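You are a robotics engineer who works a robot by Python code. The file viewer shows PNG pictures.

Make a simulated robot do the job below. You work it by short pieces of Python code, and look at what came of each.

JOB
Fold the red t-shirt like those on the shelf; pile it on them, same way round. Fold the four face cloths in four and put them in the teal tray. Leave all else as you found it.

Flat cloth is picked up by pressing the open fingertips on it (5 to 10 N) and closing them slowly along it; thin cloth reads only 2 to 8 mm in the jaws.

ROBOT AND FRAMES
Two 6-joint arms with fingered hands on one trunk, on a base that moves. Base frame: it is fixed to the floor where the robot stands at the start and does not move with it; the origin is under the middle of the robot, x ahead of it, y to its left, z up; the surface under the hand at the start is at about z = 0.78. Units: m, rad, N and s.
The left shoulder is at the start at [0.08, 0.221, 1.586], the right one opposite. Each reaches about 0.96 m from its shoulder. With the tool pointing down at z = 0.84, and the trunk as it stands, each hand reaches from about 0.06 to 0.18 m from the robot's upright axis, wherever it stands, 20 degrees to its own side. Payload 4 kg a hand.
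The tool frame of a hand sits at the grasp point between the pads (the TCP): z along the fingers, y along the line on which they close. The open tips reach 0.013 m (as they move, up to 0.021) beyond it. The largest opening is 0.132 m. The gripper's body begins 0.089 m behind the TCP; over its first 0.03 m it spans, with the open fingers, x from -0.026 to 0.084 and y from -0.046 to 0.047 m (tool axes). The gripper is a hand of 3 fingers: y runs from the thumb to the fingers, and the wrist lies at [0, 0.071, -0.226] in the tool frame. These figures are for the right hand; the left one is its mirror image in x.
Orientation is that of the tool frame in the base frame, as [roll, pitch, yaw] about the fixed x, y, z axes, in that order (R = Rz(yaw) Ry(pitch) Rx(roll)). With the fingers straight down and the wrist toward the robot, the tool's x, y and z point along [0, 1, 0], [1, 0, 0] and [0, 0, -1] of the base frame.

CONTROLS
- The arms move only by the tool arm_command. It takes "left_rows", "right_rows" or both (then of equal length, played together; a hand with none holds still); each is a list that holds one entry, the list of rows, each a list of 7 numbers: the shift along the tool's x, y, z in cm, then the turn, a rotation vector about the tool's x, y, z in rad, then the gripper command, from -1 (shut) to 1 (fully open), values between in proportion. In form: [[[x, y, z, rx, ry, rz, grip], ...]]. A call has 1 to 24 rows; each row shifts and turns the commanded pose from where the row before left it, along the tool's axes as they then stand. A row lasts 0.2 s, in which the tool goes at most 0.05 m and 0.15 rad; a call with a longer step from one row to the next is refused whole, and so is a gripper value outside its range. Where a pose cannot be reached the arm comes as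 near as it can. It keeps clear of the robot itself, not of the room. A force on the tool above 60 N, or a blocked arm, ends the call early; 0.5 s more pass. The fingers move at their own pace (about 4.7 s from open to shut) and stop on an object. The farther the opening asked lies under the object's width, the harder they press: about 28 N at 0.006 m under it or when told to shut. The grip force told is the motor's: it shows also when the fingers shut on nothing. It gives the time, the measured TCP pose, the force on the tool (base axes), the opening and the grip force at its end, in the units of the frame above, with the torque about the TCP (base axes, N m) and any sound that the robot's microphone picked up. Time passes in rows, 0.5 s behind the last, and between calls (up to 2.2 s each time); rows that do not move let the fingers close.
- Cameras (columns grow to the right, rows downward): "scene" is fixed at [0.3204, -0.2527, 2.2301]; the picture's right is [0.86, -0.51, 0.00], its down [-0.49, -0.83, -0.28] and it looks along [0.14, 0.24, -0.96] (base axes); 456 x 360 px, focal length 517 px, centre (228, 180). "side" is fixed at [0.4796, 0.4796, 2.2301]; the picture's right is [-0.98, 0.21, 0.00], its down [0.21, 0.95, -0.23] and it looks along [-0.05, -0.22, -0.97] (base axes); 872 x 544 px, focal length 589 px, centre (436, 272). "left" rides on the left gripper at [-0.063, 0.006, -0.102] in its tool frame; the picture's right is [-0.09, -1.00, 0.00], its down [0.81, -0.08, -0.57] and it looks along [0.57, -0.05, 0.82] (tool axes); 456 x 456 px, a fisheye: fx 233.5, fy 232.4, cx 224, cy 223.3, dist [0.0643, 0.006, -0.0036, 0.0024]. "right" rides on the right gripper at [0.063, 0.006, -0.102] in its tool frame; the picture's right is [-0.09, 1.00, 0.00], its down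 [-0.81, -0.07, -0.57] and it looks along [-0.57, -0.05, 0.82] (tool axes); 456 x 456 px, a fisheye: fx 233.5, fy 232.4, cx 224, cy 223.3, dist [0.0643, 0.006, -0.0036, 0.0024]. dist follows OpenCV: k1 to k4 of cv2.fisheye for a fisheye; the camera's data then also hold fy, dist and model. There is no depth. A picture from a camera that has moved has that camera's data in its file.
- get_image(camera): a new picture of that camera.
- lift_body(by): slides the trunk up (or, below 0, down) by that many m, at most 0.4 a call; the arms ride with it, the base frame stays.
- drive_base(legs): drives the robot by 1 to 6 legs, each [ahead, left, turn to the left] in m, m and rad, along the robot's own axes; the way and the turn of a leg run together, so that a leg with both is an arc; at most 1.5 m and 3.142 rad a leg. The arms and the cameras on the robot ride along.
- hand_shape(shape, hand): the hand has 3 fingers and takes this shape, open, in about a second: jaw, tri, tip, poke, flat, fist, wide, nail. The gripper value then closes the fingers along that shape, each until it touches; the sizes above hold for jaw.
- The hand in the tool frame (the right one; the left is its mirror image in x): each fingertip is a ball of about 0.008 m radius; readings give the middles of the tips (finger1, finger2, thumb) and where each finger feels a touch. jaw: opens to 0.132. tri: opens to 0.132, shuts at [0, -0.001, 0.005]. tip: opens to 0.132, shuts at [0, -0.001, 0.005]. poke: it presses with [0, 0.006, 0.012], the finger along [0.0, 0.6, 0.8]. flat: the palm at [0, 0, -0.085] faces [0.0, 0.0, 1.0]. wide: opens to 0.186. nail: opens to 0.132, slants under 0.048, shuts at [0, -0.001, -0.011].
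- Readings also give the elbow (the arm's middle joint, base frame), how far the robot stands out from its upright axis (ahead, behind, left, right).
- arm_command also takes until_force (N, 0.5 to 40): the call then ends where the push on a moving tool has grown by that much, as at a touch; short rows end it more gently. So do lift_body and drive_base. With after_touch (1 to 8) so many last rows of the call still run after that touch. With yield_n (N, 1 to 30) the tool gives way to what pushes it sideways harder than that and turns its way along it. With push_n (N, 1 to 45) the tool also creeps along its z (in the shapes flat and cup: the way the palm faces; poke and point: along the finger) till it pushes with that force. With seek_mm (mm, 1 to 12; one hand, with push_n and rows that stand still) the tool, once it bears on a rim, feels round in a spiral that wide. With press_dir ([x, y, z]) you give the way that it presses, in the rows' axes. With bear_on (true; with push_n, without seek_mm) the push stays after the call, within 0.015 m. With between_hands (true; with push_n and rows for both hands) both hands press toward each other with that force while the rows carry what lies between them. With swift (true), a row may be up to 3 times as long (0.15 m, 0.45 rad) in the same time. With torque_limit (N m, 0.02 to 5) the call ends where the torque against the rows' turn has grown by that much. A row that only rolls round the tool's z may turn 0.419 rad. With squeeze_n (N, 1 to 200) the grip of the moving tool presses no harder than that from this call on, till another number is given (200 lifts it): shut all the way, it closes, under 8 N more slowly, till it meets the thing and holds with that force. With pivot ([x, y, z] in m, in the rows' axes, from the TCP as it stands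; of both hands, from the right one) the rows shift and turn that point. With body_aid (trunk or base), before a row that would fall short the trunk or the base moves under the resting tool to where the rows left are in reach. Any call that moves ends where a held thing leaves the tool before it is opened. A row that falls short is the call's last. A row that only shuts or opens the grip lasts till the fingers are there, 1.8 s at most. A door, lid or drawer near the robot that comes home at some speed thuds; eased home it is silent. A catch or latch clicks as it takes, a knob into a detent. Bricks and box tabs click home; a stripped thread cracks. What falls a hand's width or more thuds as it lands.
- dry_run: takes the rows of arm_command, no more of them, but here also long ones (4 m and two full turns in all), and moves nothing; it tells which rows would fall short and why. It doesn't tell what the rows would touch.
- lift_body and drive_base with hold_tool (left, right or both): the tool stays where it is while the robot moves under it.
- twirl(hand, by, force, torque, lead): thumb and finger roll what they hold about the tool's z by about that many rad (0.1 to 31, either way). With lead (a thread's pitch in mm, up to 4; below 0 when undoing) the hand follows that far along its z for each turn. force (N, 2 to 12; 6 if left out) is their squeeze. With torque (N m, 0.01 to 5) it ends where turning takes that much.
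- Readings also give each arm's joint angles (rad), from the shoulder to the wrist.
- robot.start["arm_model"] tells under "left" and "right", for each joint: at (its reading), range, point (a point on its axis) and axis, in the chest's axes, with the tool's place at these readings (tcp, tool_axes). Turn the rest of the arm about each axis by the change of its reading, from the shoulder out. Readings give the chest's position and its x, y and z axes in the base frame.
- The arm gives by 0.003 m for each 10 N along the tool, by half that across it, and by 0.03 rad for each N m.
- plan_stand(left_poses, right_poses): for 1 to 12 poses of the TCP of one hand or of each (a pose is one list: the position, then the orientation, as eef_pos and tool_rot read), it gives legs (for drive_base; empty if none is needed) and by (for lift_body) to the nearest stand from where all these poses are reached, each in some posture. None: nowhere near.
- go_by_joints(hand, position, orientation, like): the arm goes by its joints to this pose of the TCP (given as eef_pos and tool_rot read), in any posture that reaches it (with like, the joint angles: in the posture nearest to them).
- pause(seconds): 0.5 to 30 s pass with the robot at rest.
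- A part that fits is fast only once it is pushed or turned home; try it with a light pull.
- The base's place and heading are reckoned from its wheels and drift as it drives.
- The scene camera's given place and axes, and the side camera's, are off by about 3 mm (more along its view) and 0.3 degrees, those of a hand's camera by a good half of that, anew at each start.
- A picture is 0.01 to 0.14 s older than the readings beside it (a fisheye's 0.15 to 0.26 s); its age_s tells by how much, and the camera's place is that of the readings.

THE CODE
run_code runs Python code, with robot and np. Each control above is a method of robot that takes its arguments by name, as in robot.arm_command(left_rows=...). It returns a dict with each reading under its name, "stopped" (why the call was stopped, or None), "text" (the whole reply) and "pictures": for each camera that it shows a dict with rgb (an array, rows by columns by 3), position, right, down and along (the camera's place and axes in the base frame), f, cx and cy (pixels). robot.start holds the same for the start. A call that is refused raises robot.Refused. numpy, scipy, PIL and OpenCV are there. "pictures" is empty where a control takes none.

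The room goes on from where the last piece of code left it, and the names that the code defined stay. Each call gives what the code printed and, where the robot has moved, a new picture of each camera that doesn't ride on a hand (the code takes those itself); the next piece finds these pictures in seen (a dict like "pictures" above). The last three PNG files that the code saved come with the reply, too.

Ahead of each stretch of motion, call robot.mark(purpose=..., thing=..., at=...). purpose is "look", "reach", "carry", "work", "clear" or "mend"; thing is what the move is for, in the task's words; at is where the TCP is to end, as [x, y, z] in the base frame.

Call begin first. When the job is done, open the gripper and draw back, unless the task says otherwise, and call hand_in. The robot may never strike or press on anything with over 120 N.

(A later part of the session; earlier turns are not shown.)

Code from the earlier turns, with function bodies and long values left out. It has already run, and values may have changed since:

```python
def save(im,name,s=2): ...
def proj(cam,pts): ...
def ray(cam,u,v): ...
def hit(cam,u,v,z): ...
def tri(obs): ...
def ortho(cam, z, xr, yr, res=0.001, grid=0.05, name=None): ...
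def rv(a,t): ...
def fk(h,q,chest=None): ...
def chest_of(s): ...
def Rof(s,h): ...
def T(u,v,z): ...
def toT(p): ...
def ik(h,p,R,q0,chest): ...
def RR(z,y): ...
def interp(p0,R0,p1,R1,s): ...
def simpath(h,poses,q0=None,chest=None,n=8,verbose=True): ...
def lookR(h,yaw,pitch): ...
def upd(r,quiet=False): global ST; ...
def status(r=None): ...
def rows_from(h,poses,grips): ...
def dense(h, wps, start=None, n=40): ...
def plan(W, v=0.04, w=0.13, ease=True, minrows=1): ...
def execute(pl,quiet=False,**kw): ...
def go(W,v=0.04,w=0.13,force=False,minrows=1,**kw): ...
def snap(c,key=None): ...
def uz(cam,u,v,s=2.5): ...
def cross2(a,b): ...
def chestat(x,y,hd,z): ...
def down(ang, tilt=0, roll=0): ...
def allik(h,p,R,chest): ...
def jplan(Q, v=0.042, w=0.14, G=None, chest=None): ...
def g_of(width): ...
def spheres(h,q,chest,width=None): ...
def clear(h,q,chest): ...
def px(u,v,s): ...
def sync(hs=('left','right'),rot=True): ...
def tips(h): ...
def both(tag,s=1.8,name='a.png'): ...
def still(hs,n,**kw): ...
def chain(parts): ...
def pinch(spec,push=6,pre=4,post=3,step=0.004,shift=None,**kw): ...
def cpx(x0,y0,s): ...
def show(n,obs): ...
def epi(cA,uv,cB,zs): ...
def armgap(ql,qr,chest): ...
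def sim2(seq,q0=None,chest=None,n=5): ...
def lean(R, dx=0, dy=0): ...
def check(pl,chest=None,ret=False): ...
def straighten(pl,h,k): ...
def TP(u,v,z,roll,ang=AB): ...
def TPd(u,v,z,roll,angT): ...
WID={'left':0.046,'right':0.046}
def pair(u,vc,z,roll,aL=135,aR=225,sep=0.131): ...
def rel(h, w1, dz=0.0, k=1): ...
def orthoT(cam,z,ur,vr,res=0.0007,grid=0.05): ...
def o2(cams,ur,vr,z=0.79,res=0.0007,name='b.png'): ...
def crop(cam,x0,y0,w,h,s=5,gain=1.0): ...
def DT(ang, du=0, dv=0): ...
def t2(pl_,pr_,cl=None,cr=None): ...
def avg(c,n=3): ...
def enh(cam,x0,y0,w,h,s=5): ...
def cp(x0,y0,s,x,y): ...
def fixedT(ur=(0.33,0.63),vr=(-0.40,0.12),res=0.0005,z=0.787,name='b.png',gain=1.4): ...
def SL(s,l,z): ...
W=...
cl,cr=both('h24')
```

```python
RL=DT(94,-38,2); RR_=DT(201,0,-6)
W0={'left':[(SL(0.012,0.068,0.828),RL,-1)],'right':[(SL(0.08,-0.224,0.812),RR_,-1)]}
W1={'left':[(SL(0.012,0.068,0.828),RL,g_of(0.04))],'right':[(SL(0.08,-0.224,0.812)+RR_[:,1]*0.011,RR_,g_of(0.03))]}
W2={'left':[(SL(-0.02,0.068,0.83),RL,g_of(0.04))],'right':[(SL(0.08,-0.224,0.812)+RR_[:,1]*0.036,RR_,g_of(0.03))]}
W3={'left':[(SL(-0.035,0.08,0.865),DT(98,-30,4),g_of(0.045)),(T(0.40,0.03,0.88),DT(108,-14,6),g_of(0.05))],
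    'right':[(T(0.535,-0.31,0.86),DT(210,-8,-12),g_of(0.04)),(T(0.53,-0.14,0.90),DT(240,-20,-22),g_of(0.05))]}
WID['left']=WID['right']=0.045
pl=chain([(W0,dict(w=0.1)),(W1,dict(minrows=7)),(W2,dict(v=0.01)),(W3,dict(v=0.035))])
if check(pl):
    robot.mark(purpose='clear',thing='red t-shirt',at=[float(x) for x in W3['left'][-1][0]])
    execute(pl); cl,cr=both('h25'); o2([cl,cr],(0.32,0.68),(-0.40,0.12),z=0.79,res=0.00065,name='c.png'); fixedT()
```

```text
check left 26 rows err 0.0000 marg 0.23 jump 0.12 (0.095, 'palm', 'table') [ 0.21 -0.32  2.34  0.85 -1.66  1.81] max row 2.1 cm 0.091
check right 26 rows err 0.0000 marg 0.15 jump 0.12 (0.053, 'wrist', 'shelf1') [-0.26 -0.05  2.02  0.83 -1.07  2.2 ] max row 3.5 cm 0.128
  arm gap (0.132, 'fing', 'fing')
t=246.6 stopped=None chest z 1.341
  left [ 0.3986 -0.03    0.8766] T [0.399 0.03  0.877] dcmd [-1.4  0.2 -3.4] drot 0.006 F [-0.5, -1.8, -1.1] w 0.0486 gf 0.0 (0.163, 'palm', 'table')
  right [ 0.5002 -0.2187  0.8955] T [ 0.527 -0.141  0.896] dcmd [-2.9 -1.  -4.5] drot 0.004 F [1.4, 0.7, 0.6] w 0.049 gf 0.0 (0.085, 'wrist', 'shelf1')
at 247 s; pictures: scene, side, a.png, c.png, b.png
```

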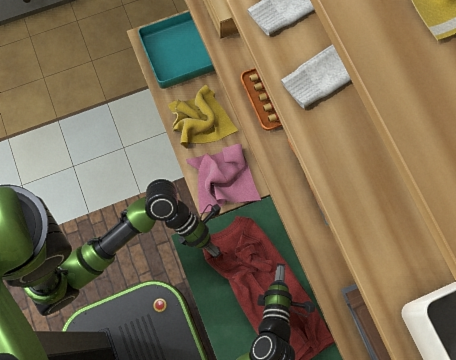

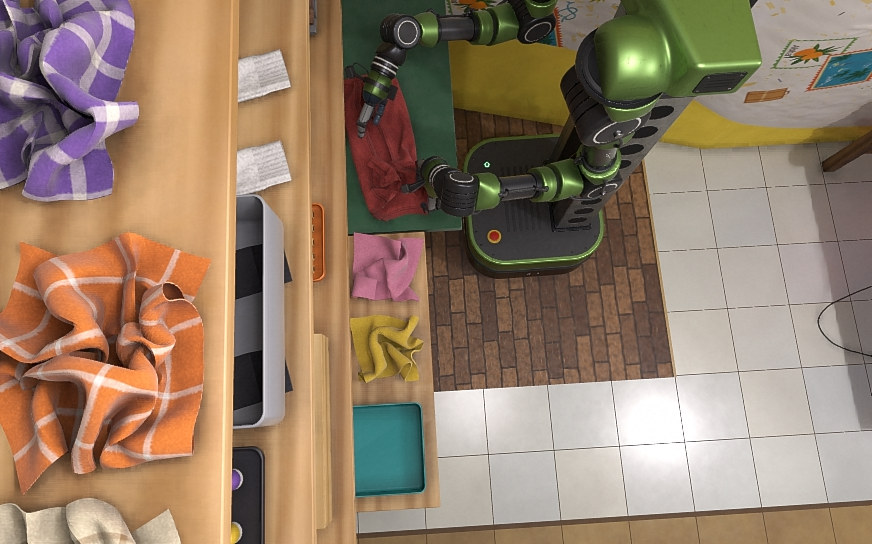

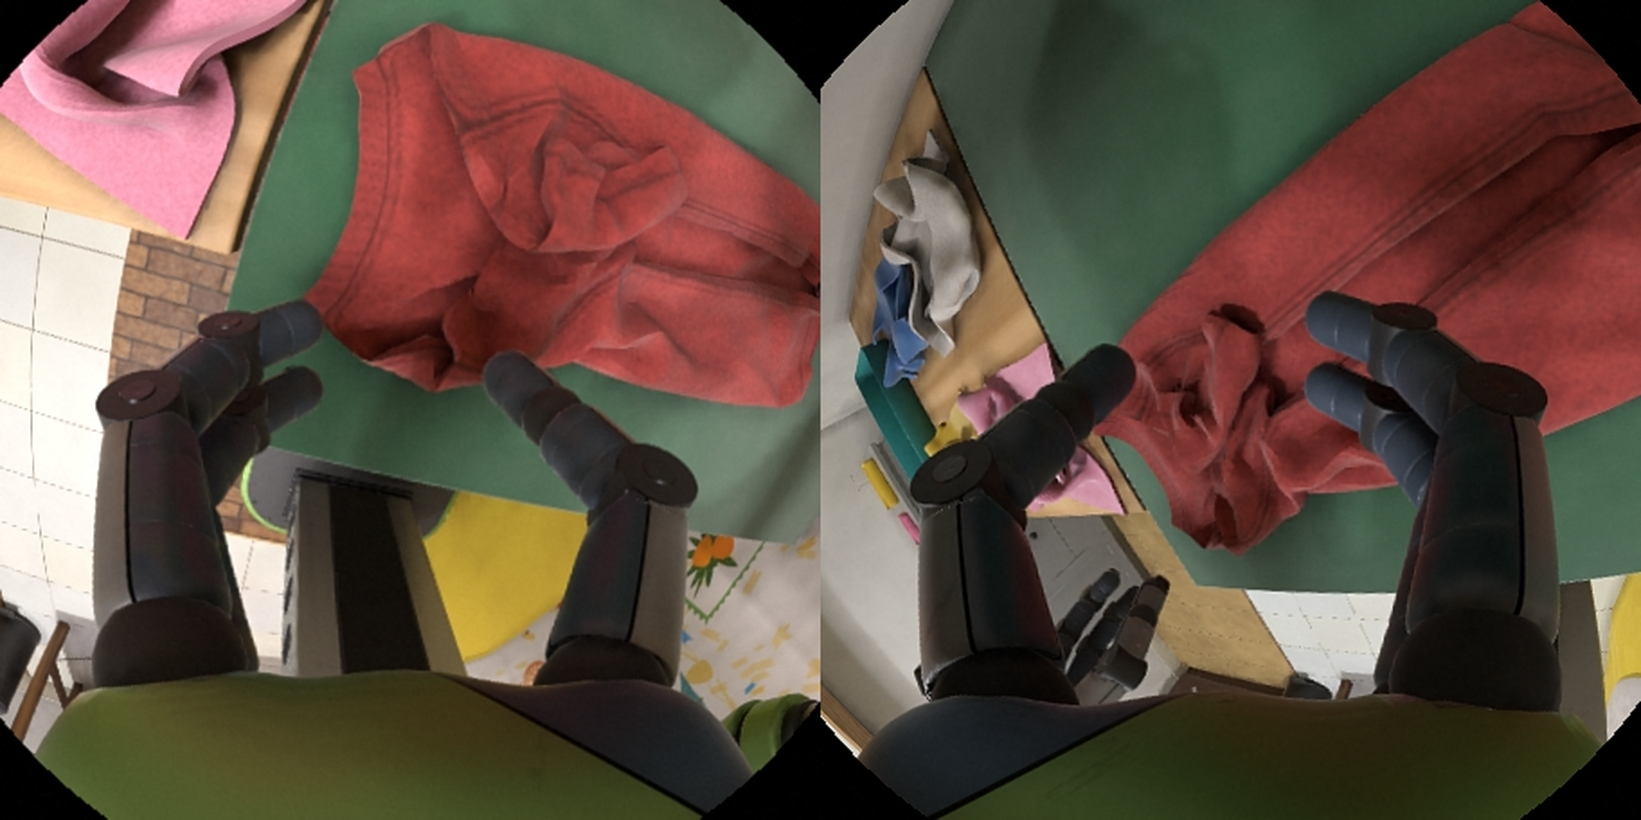

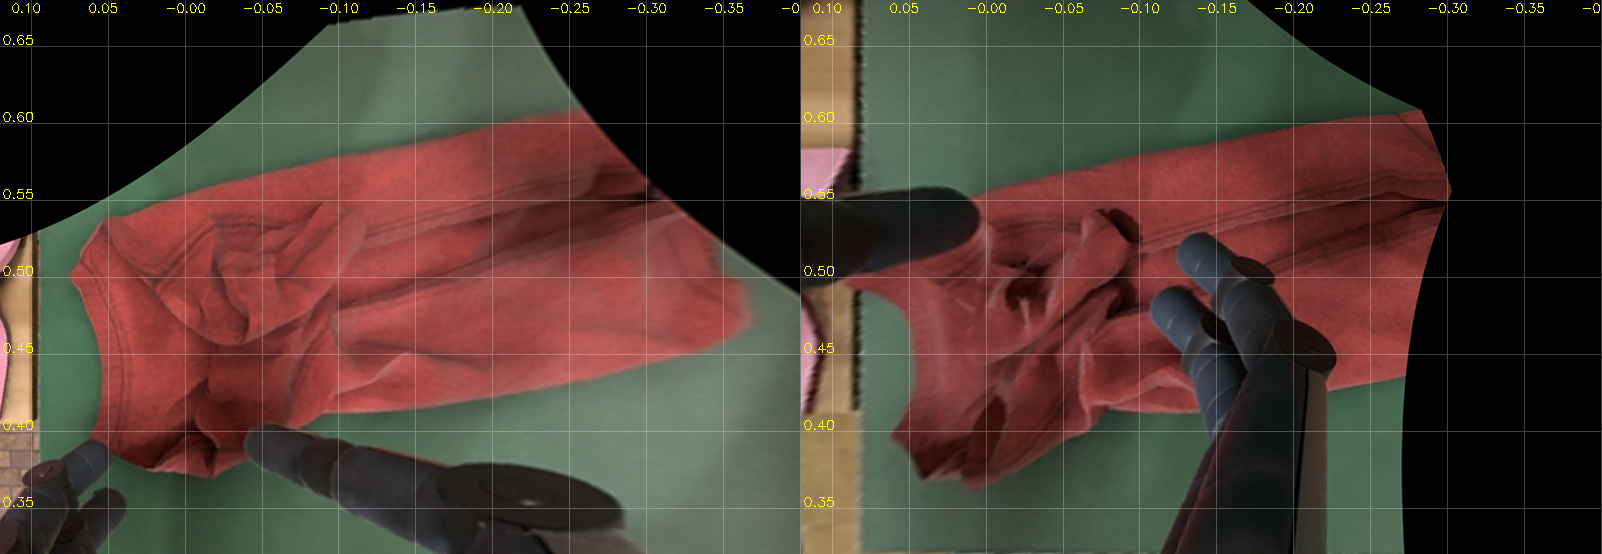

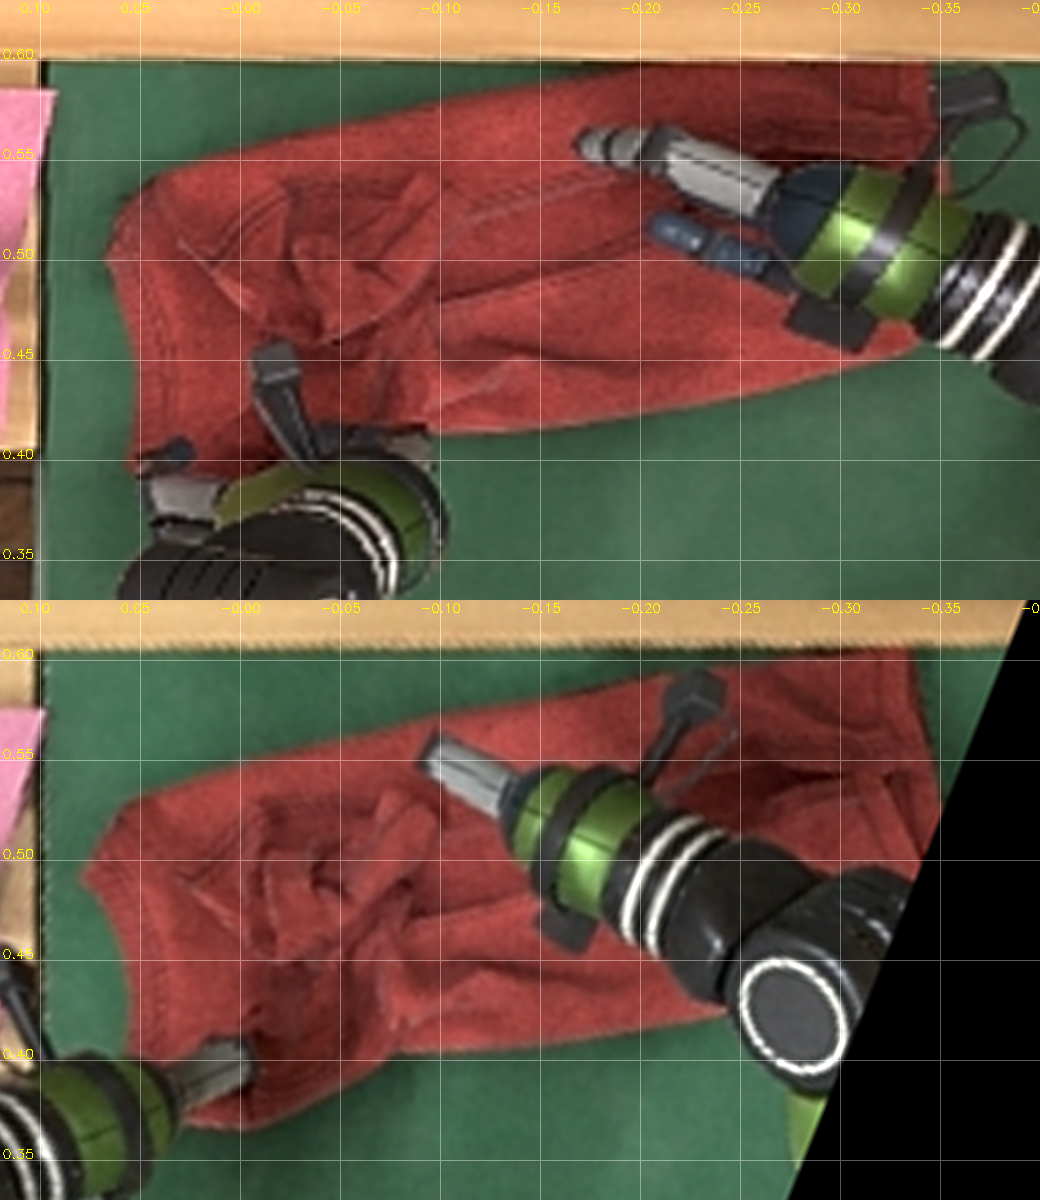

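```python
Lp=(T(0.391,0.024,0.806),DT(135,-8,8)); Rp=(T(0.517,0.049,0.803),DT(266,0,3))
seq=[{'left':(T(0.391,0.026,0.84),DT(130,-10,8)),'right':(T(0.52,0.04,0.85),DT(262,-2,-4))},
 {'left':Lp,'right':Rp},
 {'left':(T(0.405,-0.01,0.855),DT(130,-12,8)),'right':(T(0.522,0.015,0.855),DT(266,-2,-10))},
 {'left':(T(0.43,-0.14,0.895),DT(120,-18,8)),'right':(T(0.55,-0.115,0.895),DT(270,-4,-26))},
 {'left':(T(0.455,-0.26,0.87),DT(115,-20,12)),'right':(T(0.574,-0.235,0.87),DT(274,0,-32))},
 {'left':(T(0.468,-0.32,0.818),DT(112,-20,12)),'right':(T(0.586,-0.297,0.818),DT(276,0,-32))}]
WID['left']=WID['right']=0.045
q=sim2(seq)
```

```text
err 0.0000 marg 0.24 jump 0.17 (0.024, 'wrist', 'shelf1', 'right') (0.05, 'cam', 'palm') [ 0.19 -0.41  2.27  0.78 -1.36  2.08] [-0.67  0.41  1.44  0.51 -1.26  2.37]
err 0.0000 marg 0.31 jump 0.05 (0.029, 'wrist', 'shelf1', 'right') (0.042, 'cam', 'palm') [ 0.16 -0.42  2.19  0.74 -1.25  2.13] [-0.71  0.49  1.2   0.46 -1.23  2.31]
err 0.0000 marg 0.27 jump 0.08 (0.025, 'wrist', 'shelf1', 'right') (0.041, 'cam', 'palm') [ 0.03 -0.39  2.3   0.7  -1.26  2.2 ] [-0.58  0.35  1.52  0.67 -1.29  2.23]
err 0.0000 marg 0.25 jump 0.11 (0.015, 'wrist', 'shelf1', 'right') (0.045, 'cam', 'palm') [-0.46 -0.25  2.29  0.42 -1.14  2.44] [-0.2   0.22  1.7   1.09 -1.5   1.92]
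err 0.0000 marg 0.26 jump 0.06 (0.023, 'wrist', 'shelf1', 'right') (0.056, 'fing', 'palm') [-0.7  -0.07  2.02  0.34 -0.95  2.51] [ 0.09  0.29  1.48  1.28 -1.75  1.69]
err 0.0000 marg 0.17 jump 0.06 (0.068, 'wrist', 'shelf1', 'right') (0.056, 'palm', 'elbow') [-0.78  0.04  1.74  0.32 -0.79  2.49] [ 0.21  0.35  1.23  1.25 -1.83  1.45]
at 247 s; pictures: none, as the robot has not moved
```

```python
Lp=(T(0.389,0.026,0.806),DT(135,-8,8))
W={'left':[(T(0.389,0.028,0.84),DT(130,-10,8),g_of(0.047)),(*Lp,g_of(0.047))],
   'right':[(T(0.52,0.03,0.856),DT(262,-3,-6),g_of(0.044)),(*Rp,g_of(0.044))]}
robot.mark(purpose='reach',thing='red t-shirt',at=[float(x) for x in W['left'][-1][0]])
go(W,v=0.028,w=0.11)
for h in ['left','right']: print(h,np.round([toT(p) for p in tips(h)],3))
cl,cr=both('h26')
```

```text
check left 10 rows err 0.0000 marg 0.24 jump 0.05 (0.094, 'palm', 'table') [ 0.17 -0.42  2.19  0.75 -1.26  2.12] max row 1.6 cm 0.059
check right 10 rows err 0.0000 marg 0.57 jump 0.14 (0.025, 'wrist', 'shelf1') [-0.71  0.49  1.2   0.46 -1.23  2.31] max row 2.6 cm 0.082
  arm gap (0.044, 'cam', 'palm')
t=249.4 stopped=None chest z 1.341
  left [ 0.387  -0.0319  0.8032] T [0.387 0.026 0.803] dcmd [-1.5  0.6 -2.8] drot 0.011 F [-0.7, -1.4, -0.3] w 0.0468 gf 0.1 (0.092, 'palm', 'table')
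  right [ 0.5153 -0.0294  0.799 ] T [0.514 0.048 0.799] dcmd [-3.2 -0.5 -4. ] drot 0.004 F [0.3, -0.2, 0.8] w 0.0439 gf 0.0 (0.058, 'wrist', 'shelf1')
left [[0.375 0.057 0.792]
 [0.358 0.04  0.792]
 [0.41  0.003 0.805]]
right [[0.524 0.016 0.795]
 [0.5   0.018 0.796]
 [0.516 0.078 0.793]]
at 249 s; pictures: scene, side, a.png
```

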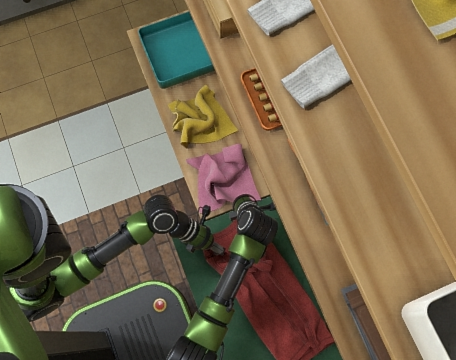

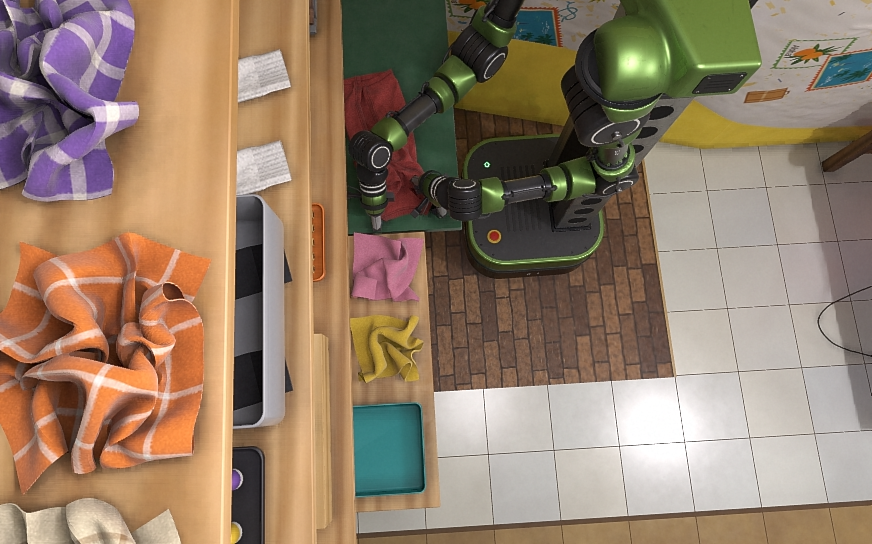

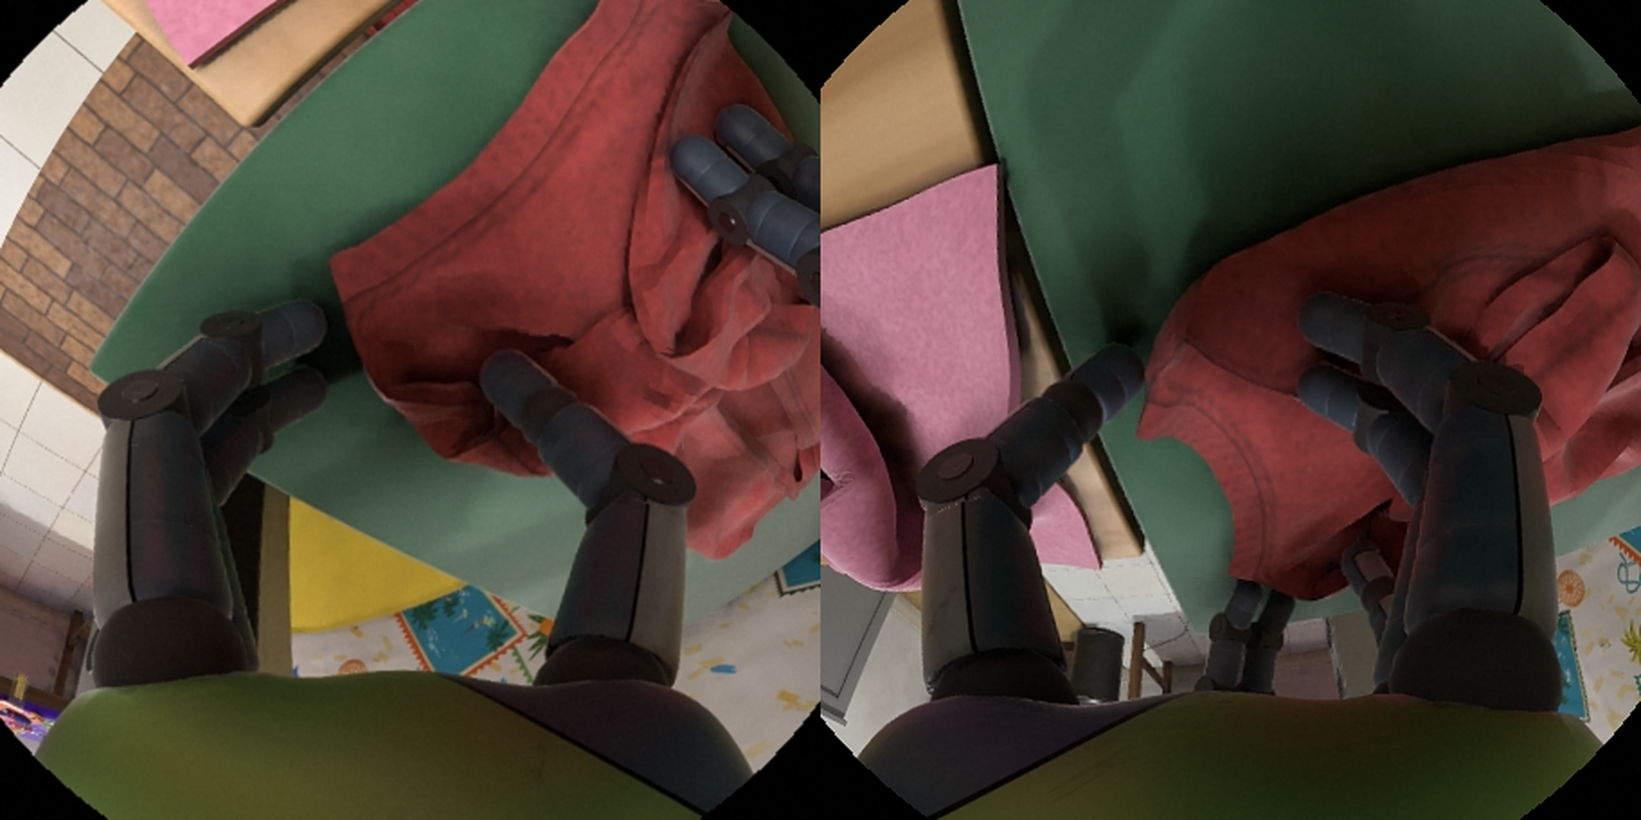

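```python
pinch({'left':-0.9,'right':0.5},push=8,pre=4)
cl,cr=both('h27')
```

```text
t=253.2 stopped=None chest z 1.341
  left [ 0.3993 -0.0486  0.7932] T [0.402 0.012 0.793] dcmd [0. 0. 0.] drot 0.005 F [-1.5, 2.8, 7.5] w 0.0122 gf 28.2 (0.082, 'palm', 'table')
  right [ 0.5146 -0.0387  0.7927] T [0.515 0.039 0.793] dcmd [0. 0. 0.] drot 0.002 F [0.8, 0.5, 8.9] w 0.0126 gf 27.7 (0.065, 'wrist', 'shelf1')
left [[-0.0114, 0.0065, 0.0022], [0.0124, 0.0069, 0.0017], [0.0003, -0.0051, -0.001]]
right [[0.0116, 0.0075, 0.0017], [-0.0127, 0.0076, 0.0018], [-0.0001, -0.0071, 0.0001]]
at 253 s; pictures: scene, side, a.png
```

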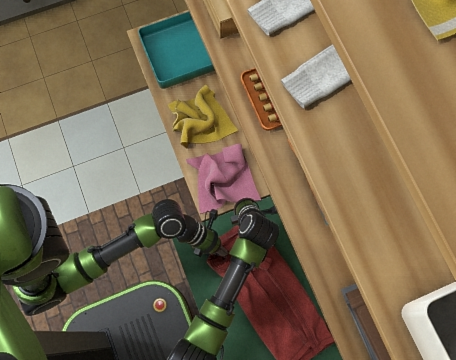

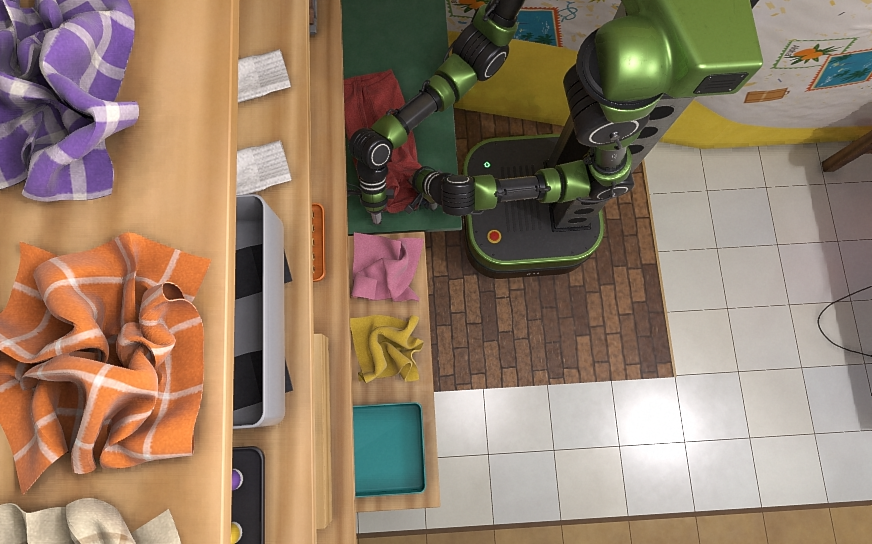

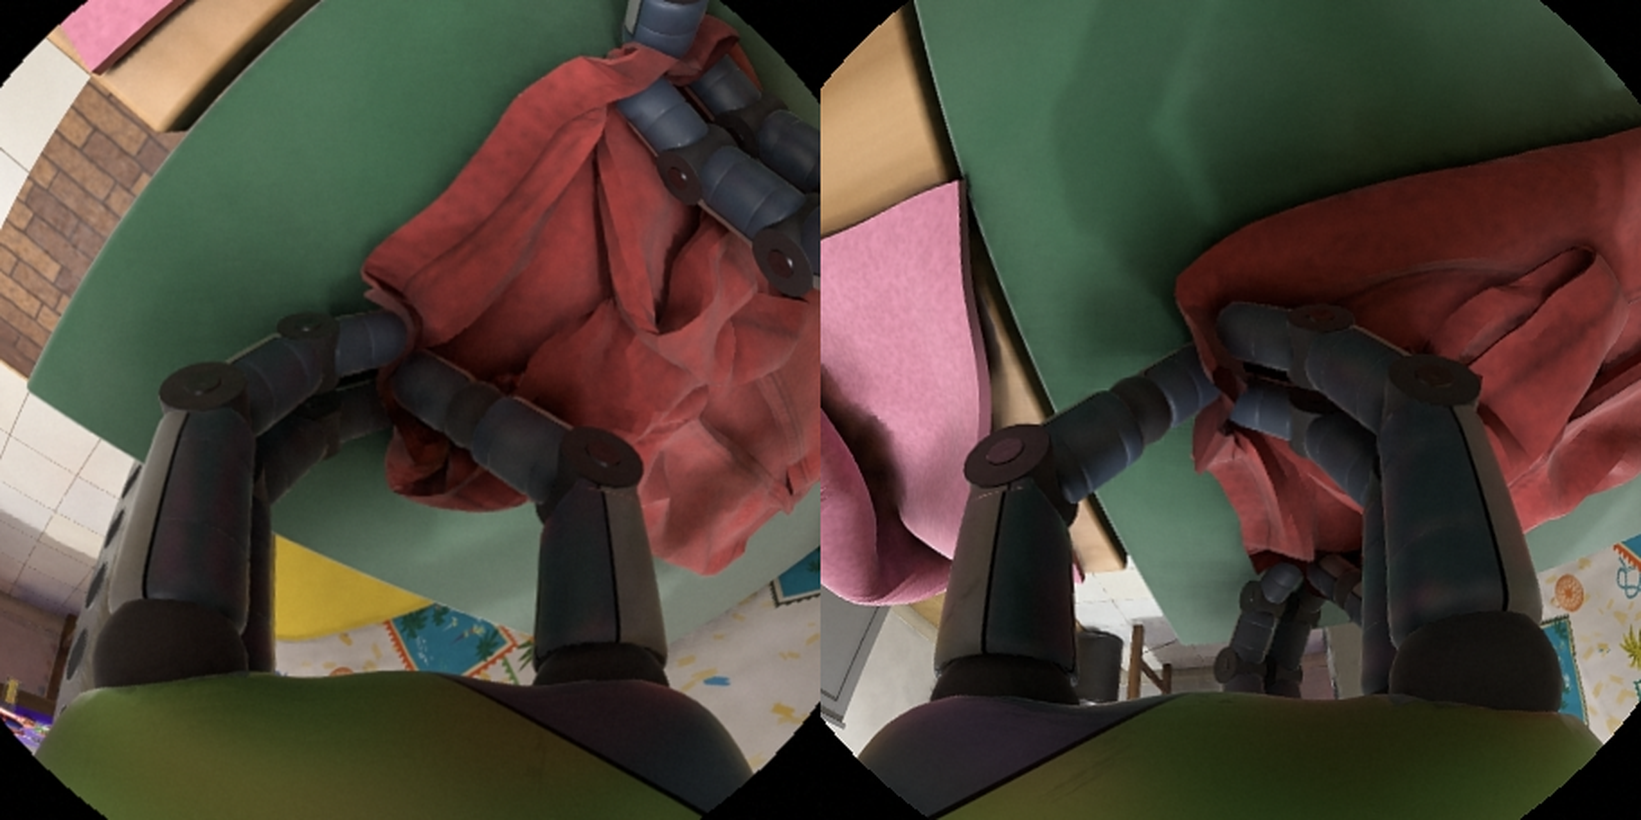

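```python
W={'left':[(T(0.407,-0.012,0.85),DT(131,-12,8),-1),(T(0.434,-0.145,0.902),DT(120,-18,8),-1),(T(0.458,-0.26,0.872),DT(115,-20,12),-1),(T(0.469,-0.313,0.824),DT(112,-20,12),-1)],
   'right':[(T(0.521,0.015,0.85),DT(266,-3,-10),-1),(T(0.55,-0.119,0.902),DT(270,-6,-29),-1),(T(0.575,-0.235,0.872),DT(274,0,-32),-1),(T(0.587,-0.288,0.824),DT(276,0,-32),-1)]}
WID['left']=WID['right']=0.012
robot.mark(purpose='work',thing='red t-shirt',at=[float(x) for x in W['left'][-1][0]])
go(W,v=0.024,w=0.08)
cl,cr=both('h28'); o2([cl,cr],(0.35,0.68),(-0.42,-0.05),z=0.80,res=0.0005,name='c.png'); fixedT(z=0.795)
```

```text
check left 19 rows err 0.0000 marg 0.26 jump 0.08 (0.09, 'palm', 'table') [-0.77  0.03  1.77  0.33 -0.81  2.48] max row 2.3 cm 0.036
check right 19 rows err 0.0000 marg 0.18 jump 0.11 (0.018, 'wrist', 'shelf1') [ 0.2   0.35  1.25  1.26 -1.82  1.47] max row 2.3 cm 0.076
  arm gap (0.03, 'cam', 'palm')
t=258.4 stopped=None chest z 1.341
  left [ 0.4164 -0.3813  0.82  ] T [ 0.469 -0.315  0.82 ] dcmd [-0.5 -1.7 -4. ] drot 0.007 F [-0.6, -1.6, -0.9] w 0.0112 gf 27.4 (0.102, 'palm', 'table')
  right [ 0.5372 -0.3742  0.8199] T [ 0.587 -0.29   0.82 ] dcmd [-0.1 -1.7 -4.1] drot 0.006 F [1.2, -0.2, 2.3] w 0.0094 gf 28.4 (0.095, 'palm', 'table')
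at 258 s; pictures: scene, side, a.png, c.png, b.png
```

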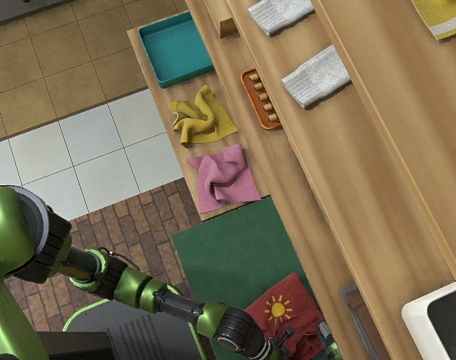

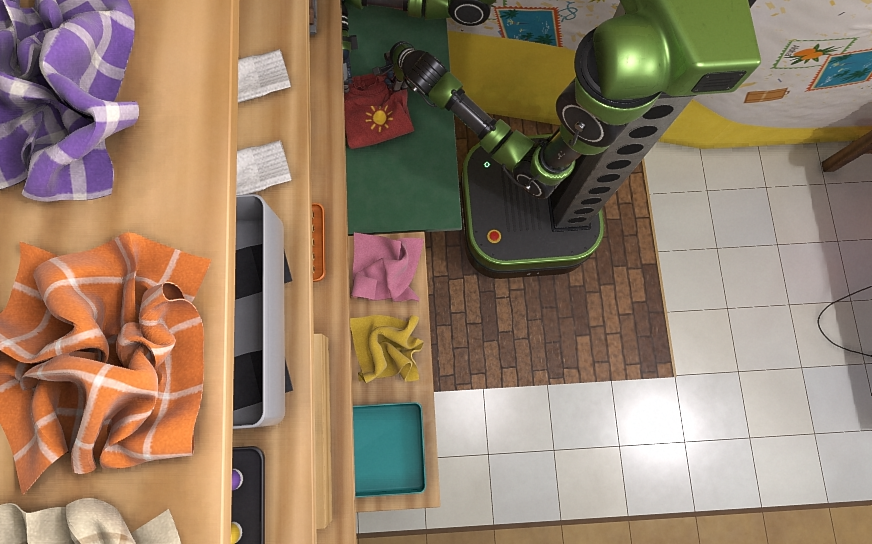

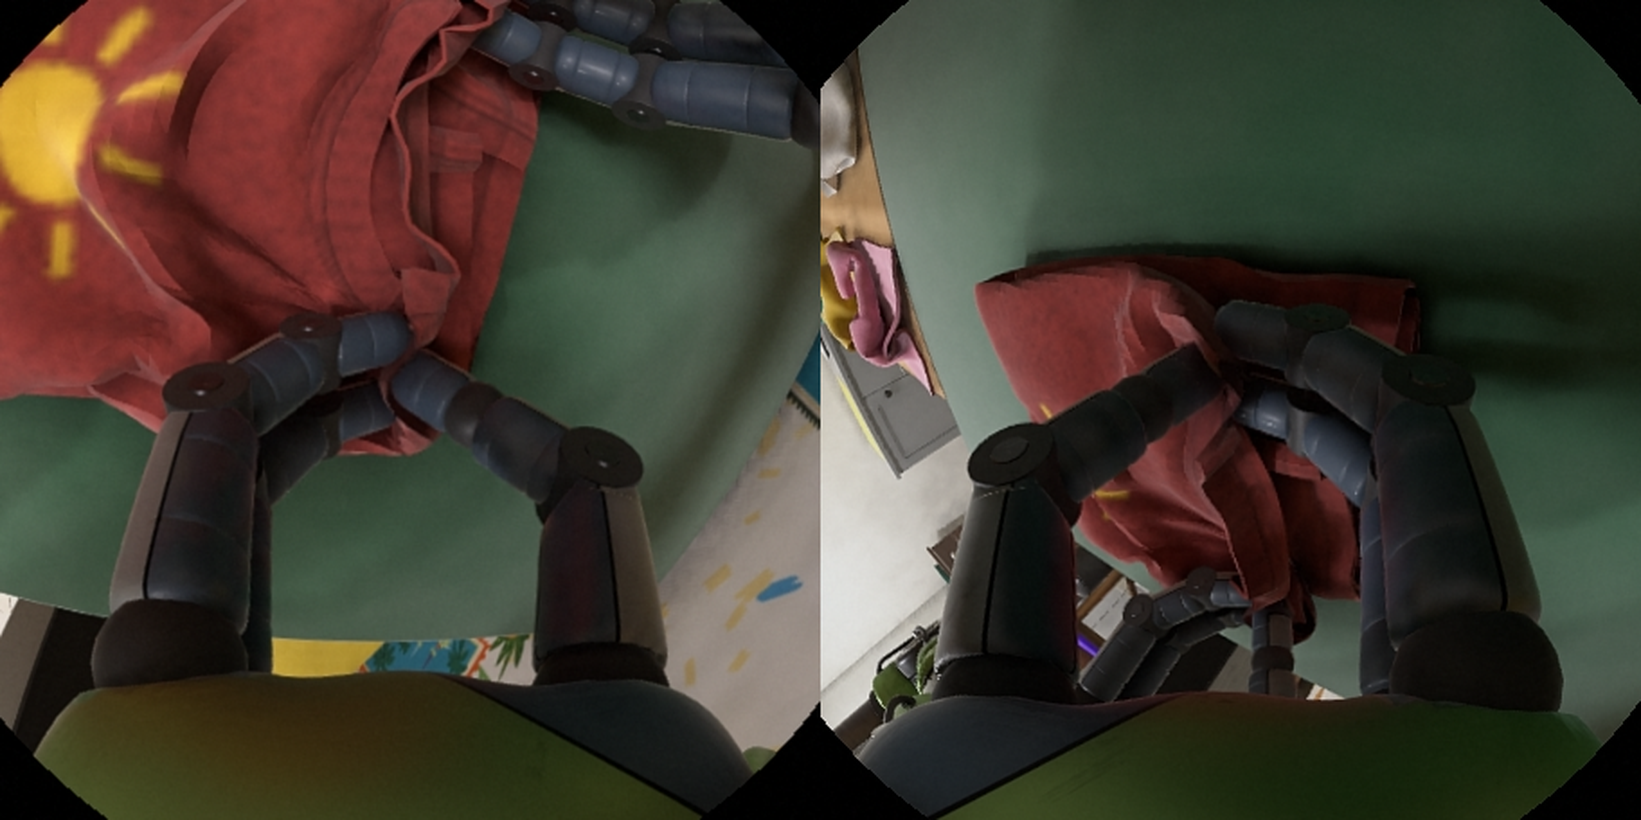

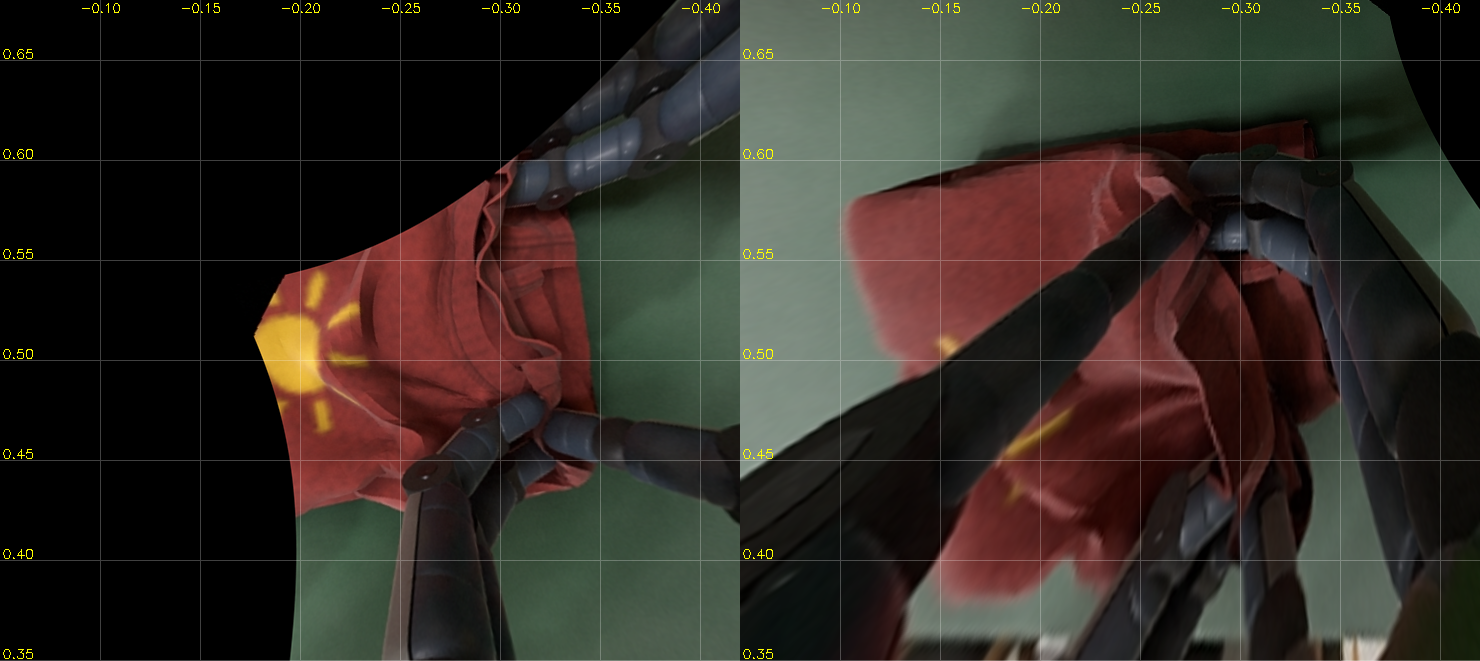

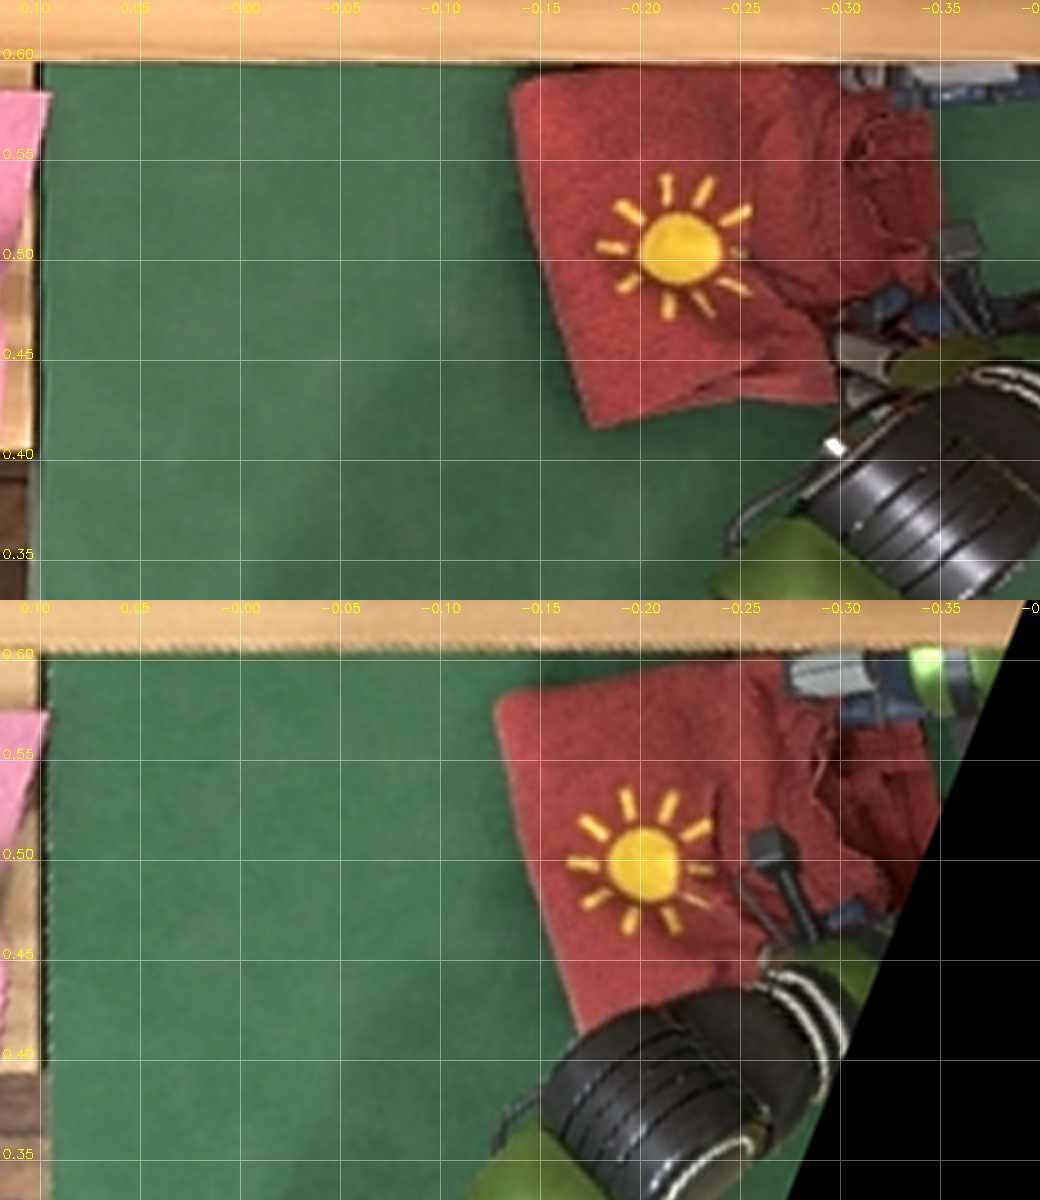

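```python
ax=T(0.206,-0.979,0)-T(0,0,0)
L1=rel('left',0.035,0.0,k=-1); R1=rel('right',0.033,0.004,k=1)
W1={'left':[L1],'right':[R1]}
W2={'left':[(L1[0]+ax*0.035+[0,0,-0.002],L1[1],L1[2])],'right':[(R1[0]+ax*0.04+[0,0,0.0],R1[1],R1[2])]}
W3={'left':[(L1[0]+ax*0.035+[0,0,0.045],DT(110,-20,12),g_of(0.04)),(T(0.47,-0.13,0.90),DT(104,-22,14),g_of(0.06))],
    'right':[(R1[0]+ax*0.05+[0,0,0.045],DT(272,-6,-32),g_of(0.04)),(T(0.52,-0.37,0.90),DT(258,-22,-30),g_of(0.06))]}
WID['left']=WID['right']=0.05
pl=chain([(W1,dict(minrows=7)),(W2,dict(v=0.01)),(W3,dict(v=0.035))])
if check(pl):
    robot.mark(purpose='clear',thing='red t-shirt',at=[float(x) for x in W3['left'][-1][0]])
    execute(pl); cl,cr=both('h29'); o2([cl,cr],(0.35,0.68),(-0.42,-0.05),z=0.80,res=0.0005,name='c.png'); fixedT(z=0.795)
```

```text
check left 22 rows err 0.0000 marg 0.37 jump 0.11 (0.106, 'palm', 'table') [-0.27 -0.17  2.2   0.78 -1.29  1.97] max row 3.5 cm 0.024
check right 22 rows err 0.0000 marg 0.11 jump 0.14 (0.052, 'wrist', 'shelf1') [ 0.46  0.04  1.86  1.36 -1.82  1.57] max row 3.0 cm 0.062
  arm gap (0.043, 'palm', 'elbow')
t=263.5 stopped=None chest z 1.341
  left [ 0.4452 -0.2001  0.8966] T [ 0.47  -0.131  0.897] dcmd [-0.1 -1.3 -3.4] drot 0.006 F [-0.6, -2.4, -1.6] w 0.0598 gf 0.1 (0.119, 'cam', 'shelf1')
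  right [ 0.459  -0.4456  0.8968] T [ 0.52  -0.372  0.897] dcmd [ 0.2 -2.  -3.2] drot 0.006 F [2.3, 0.5, 1.1] w 0.0594 gf 0.0 (0.065, 'wrist', 'wall')
at 264 s; pictures: scene, side, a.png, c.png, b.png
```

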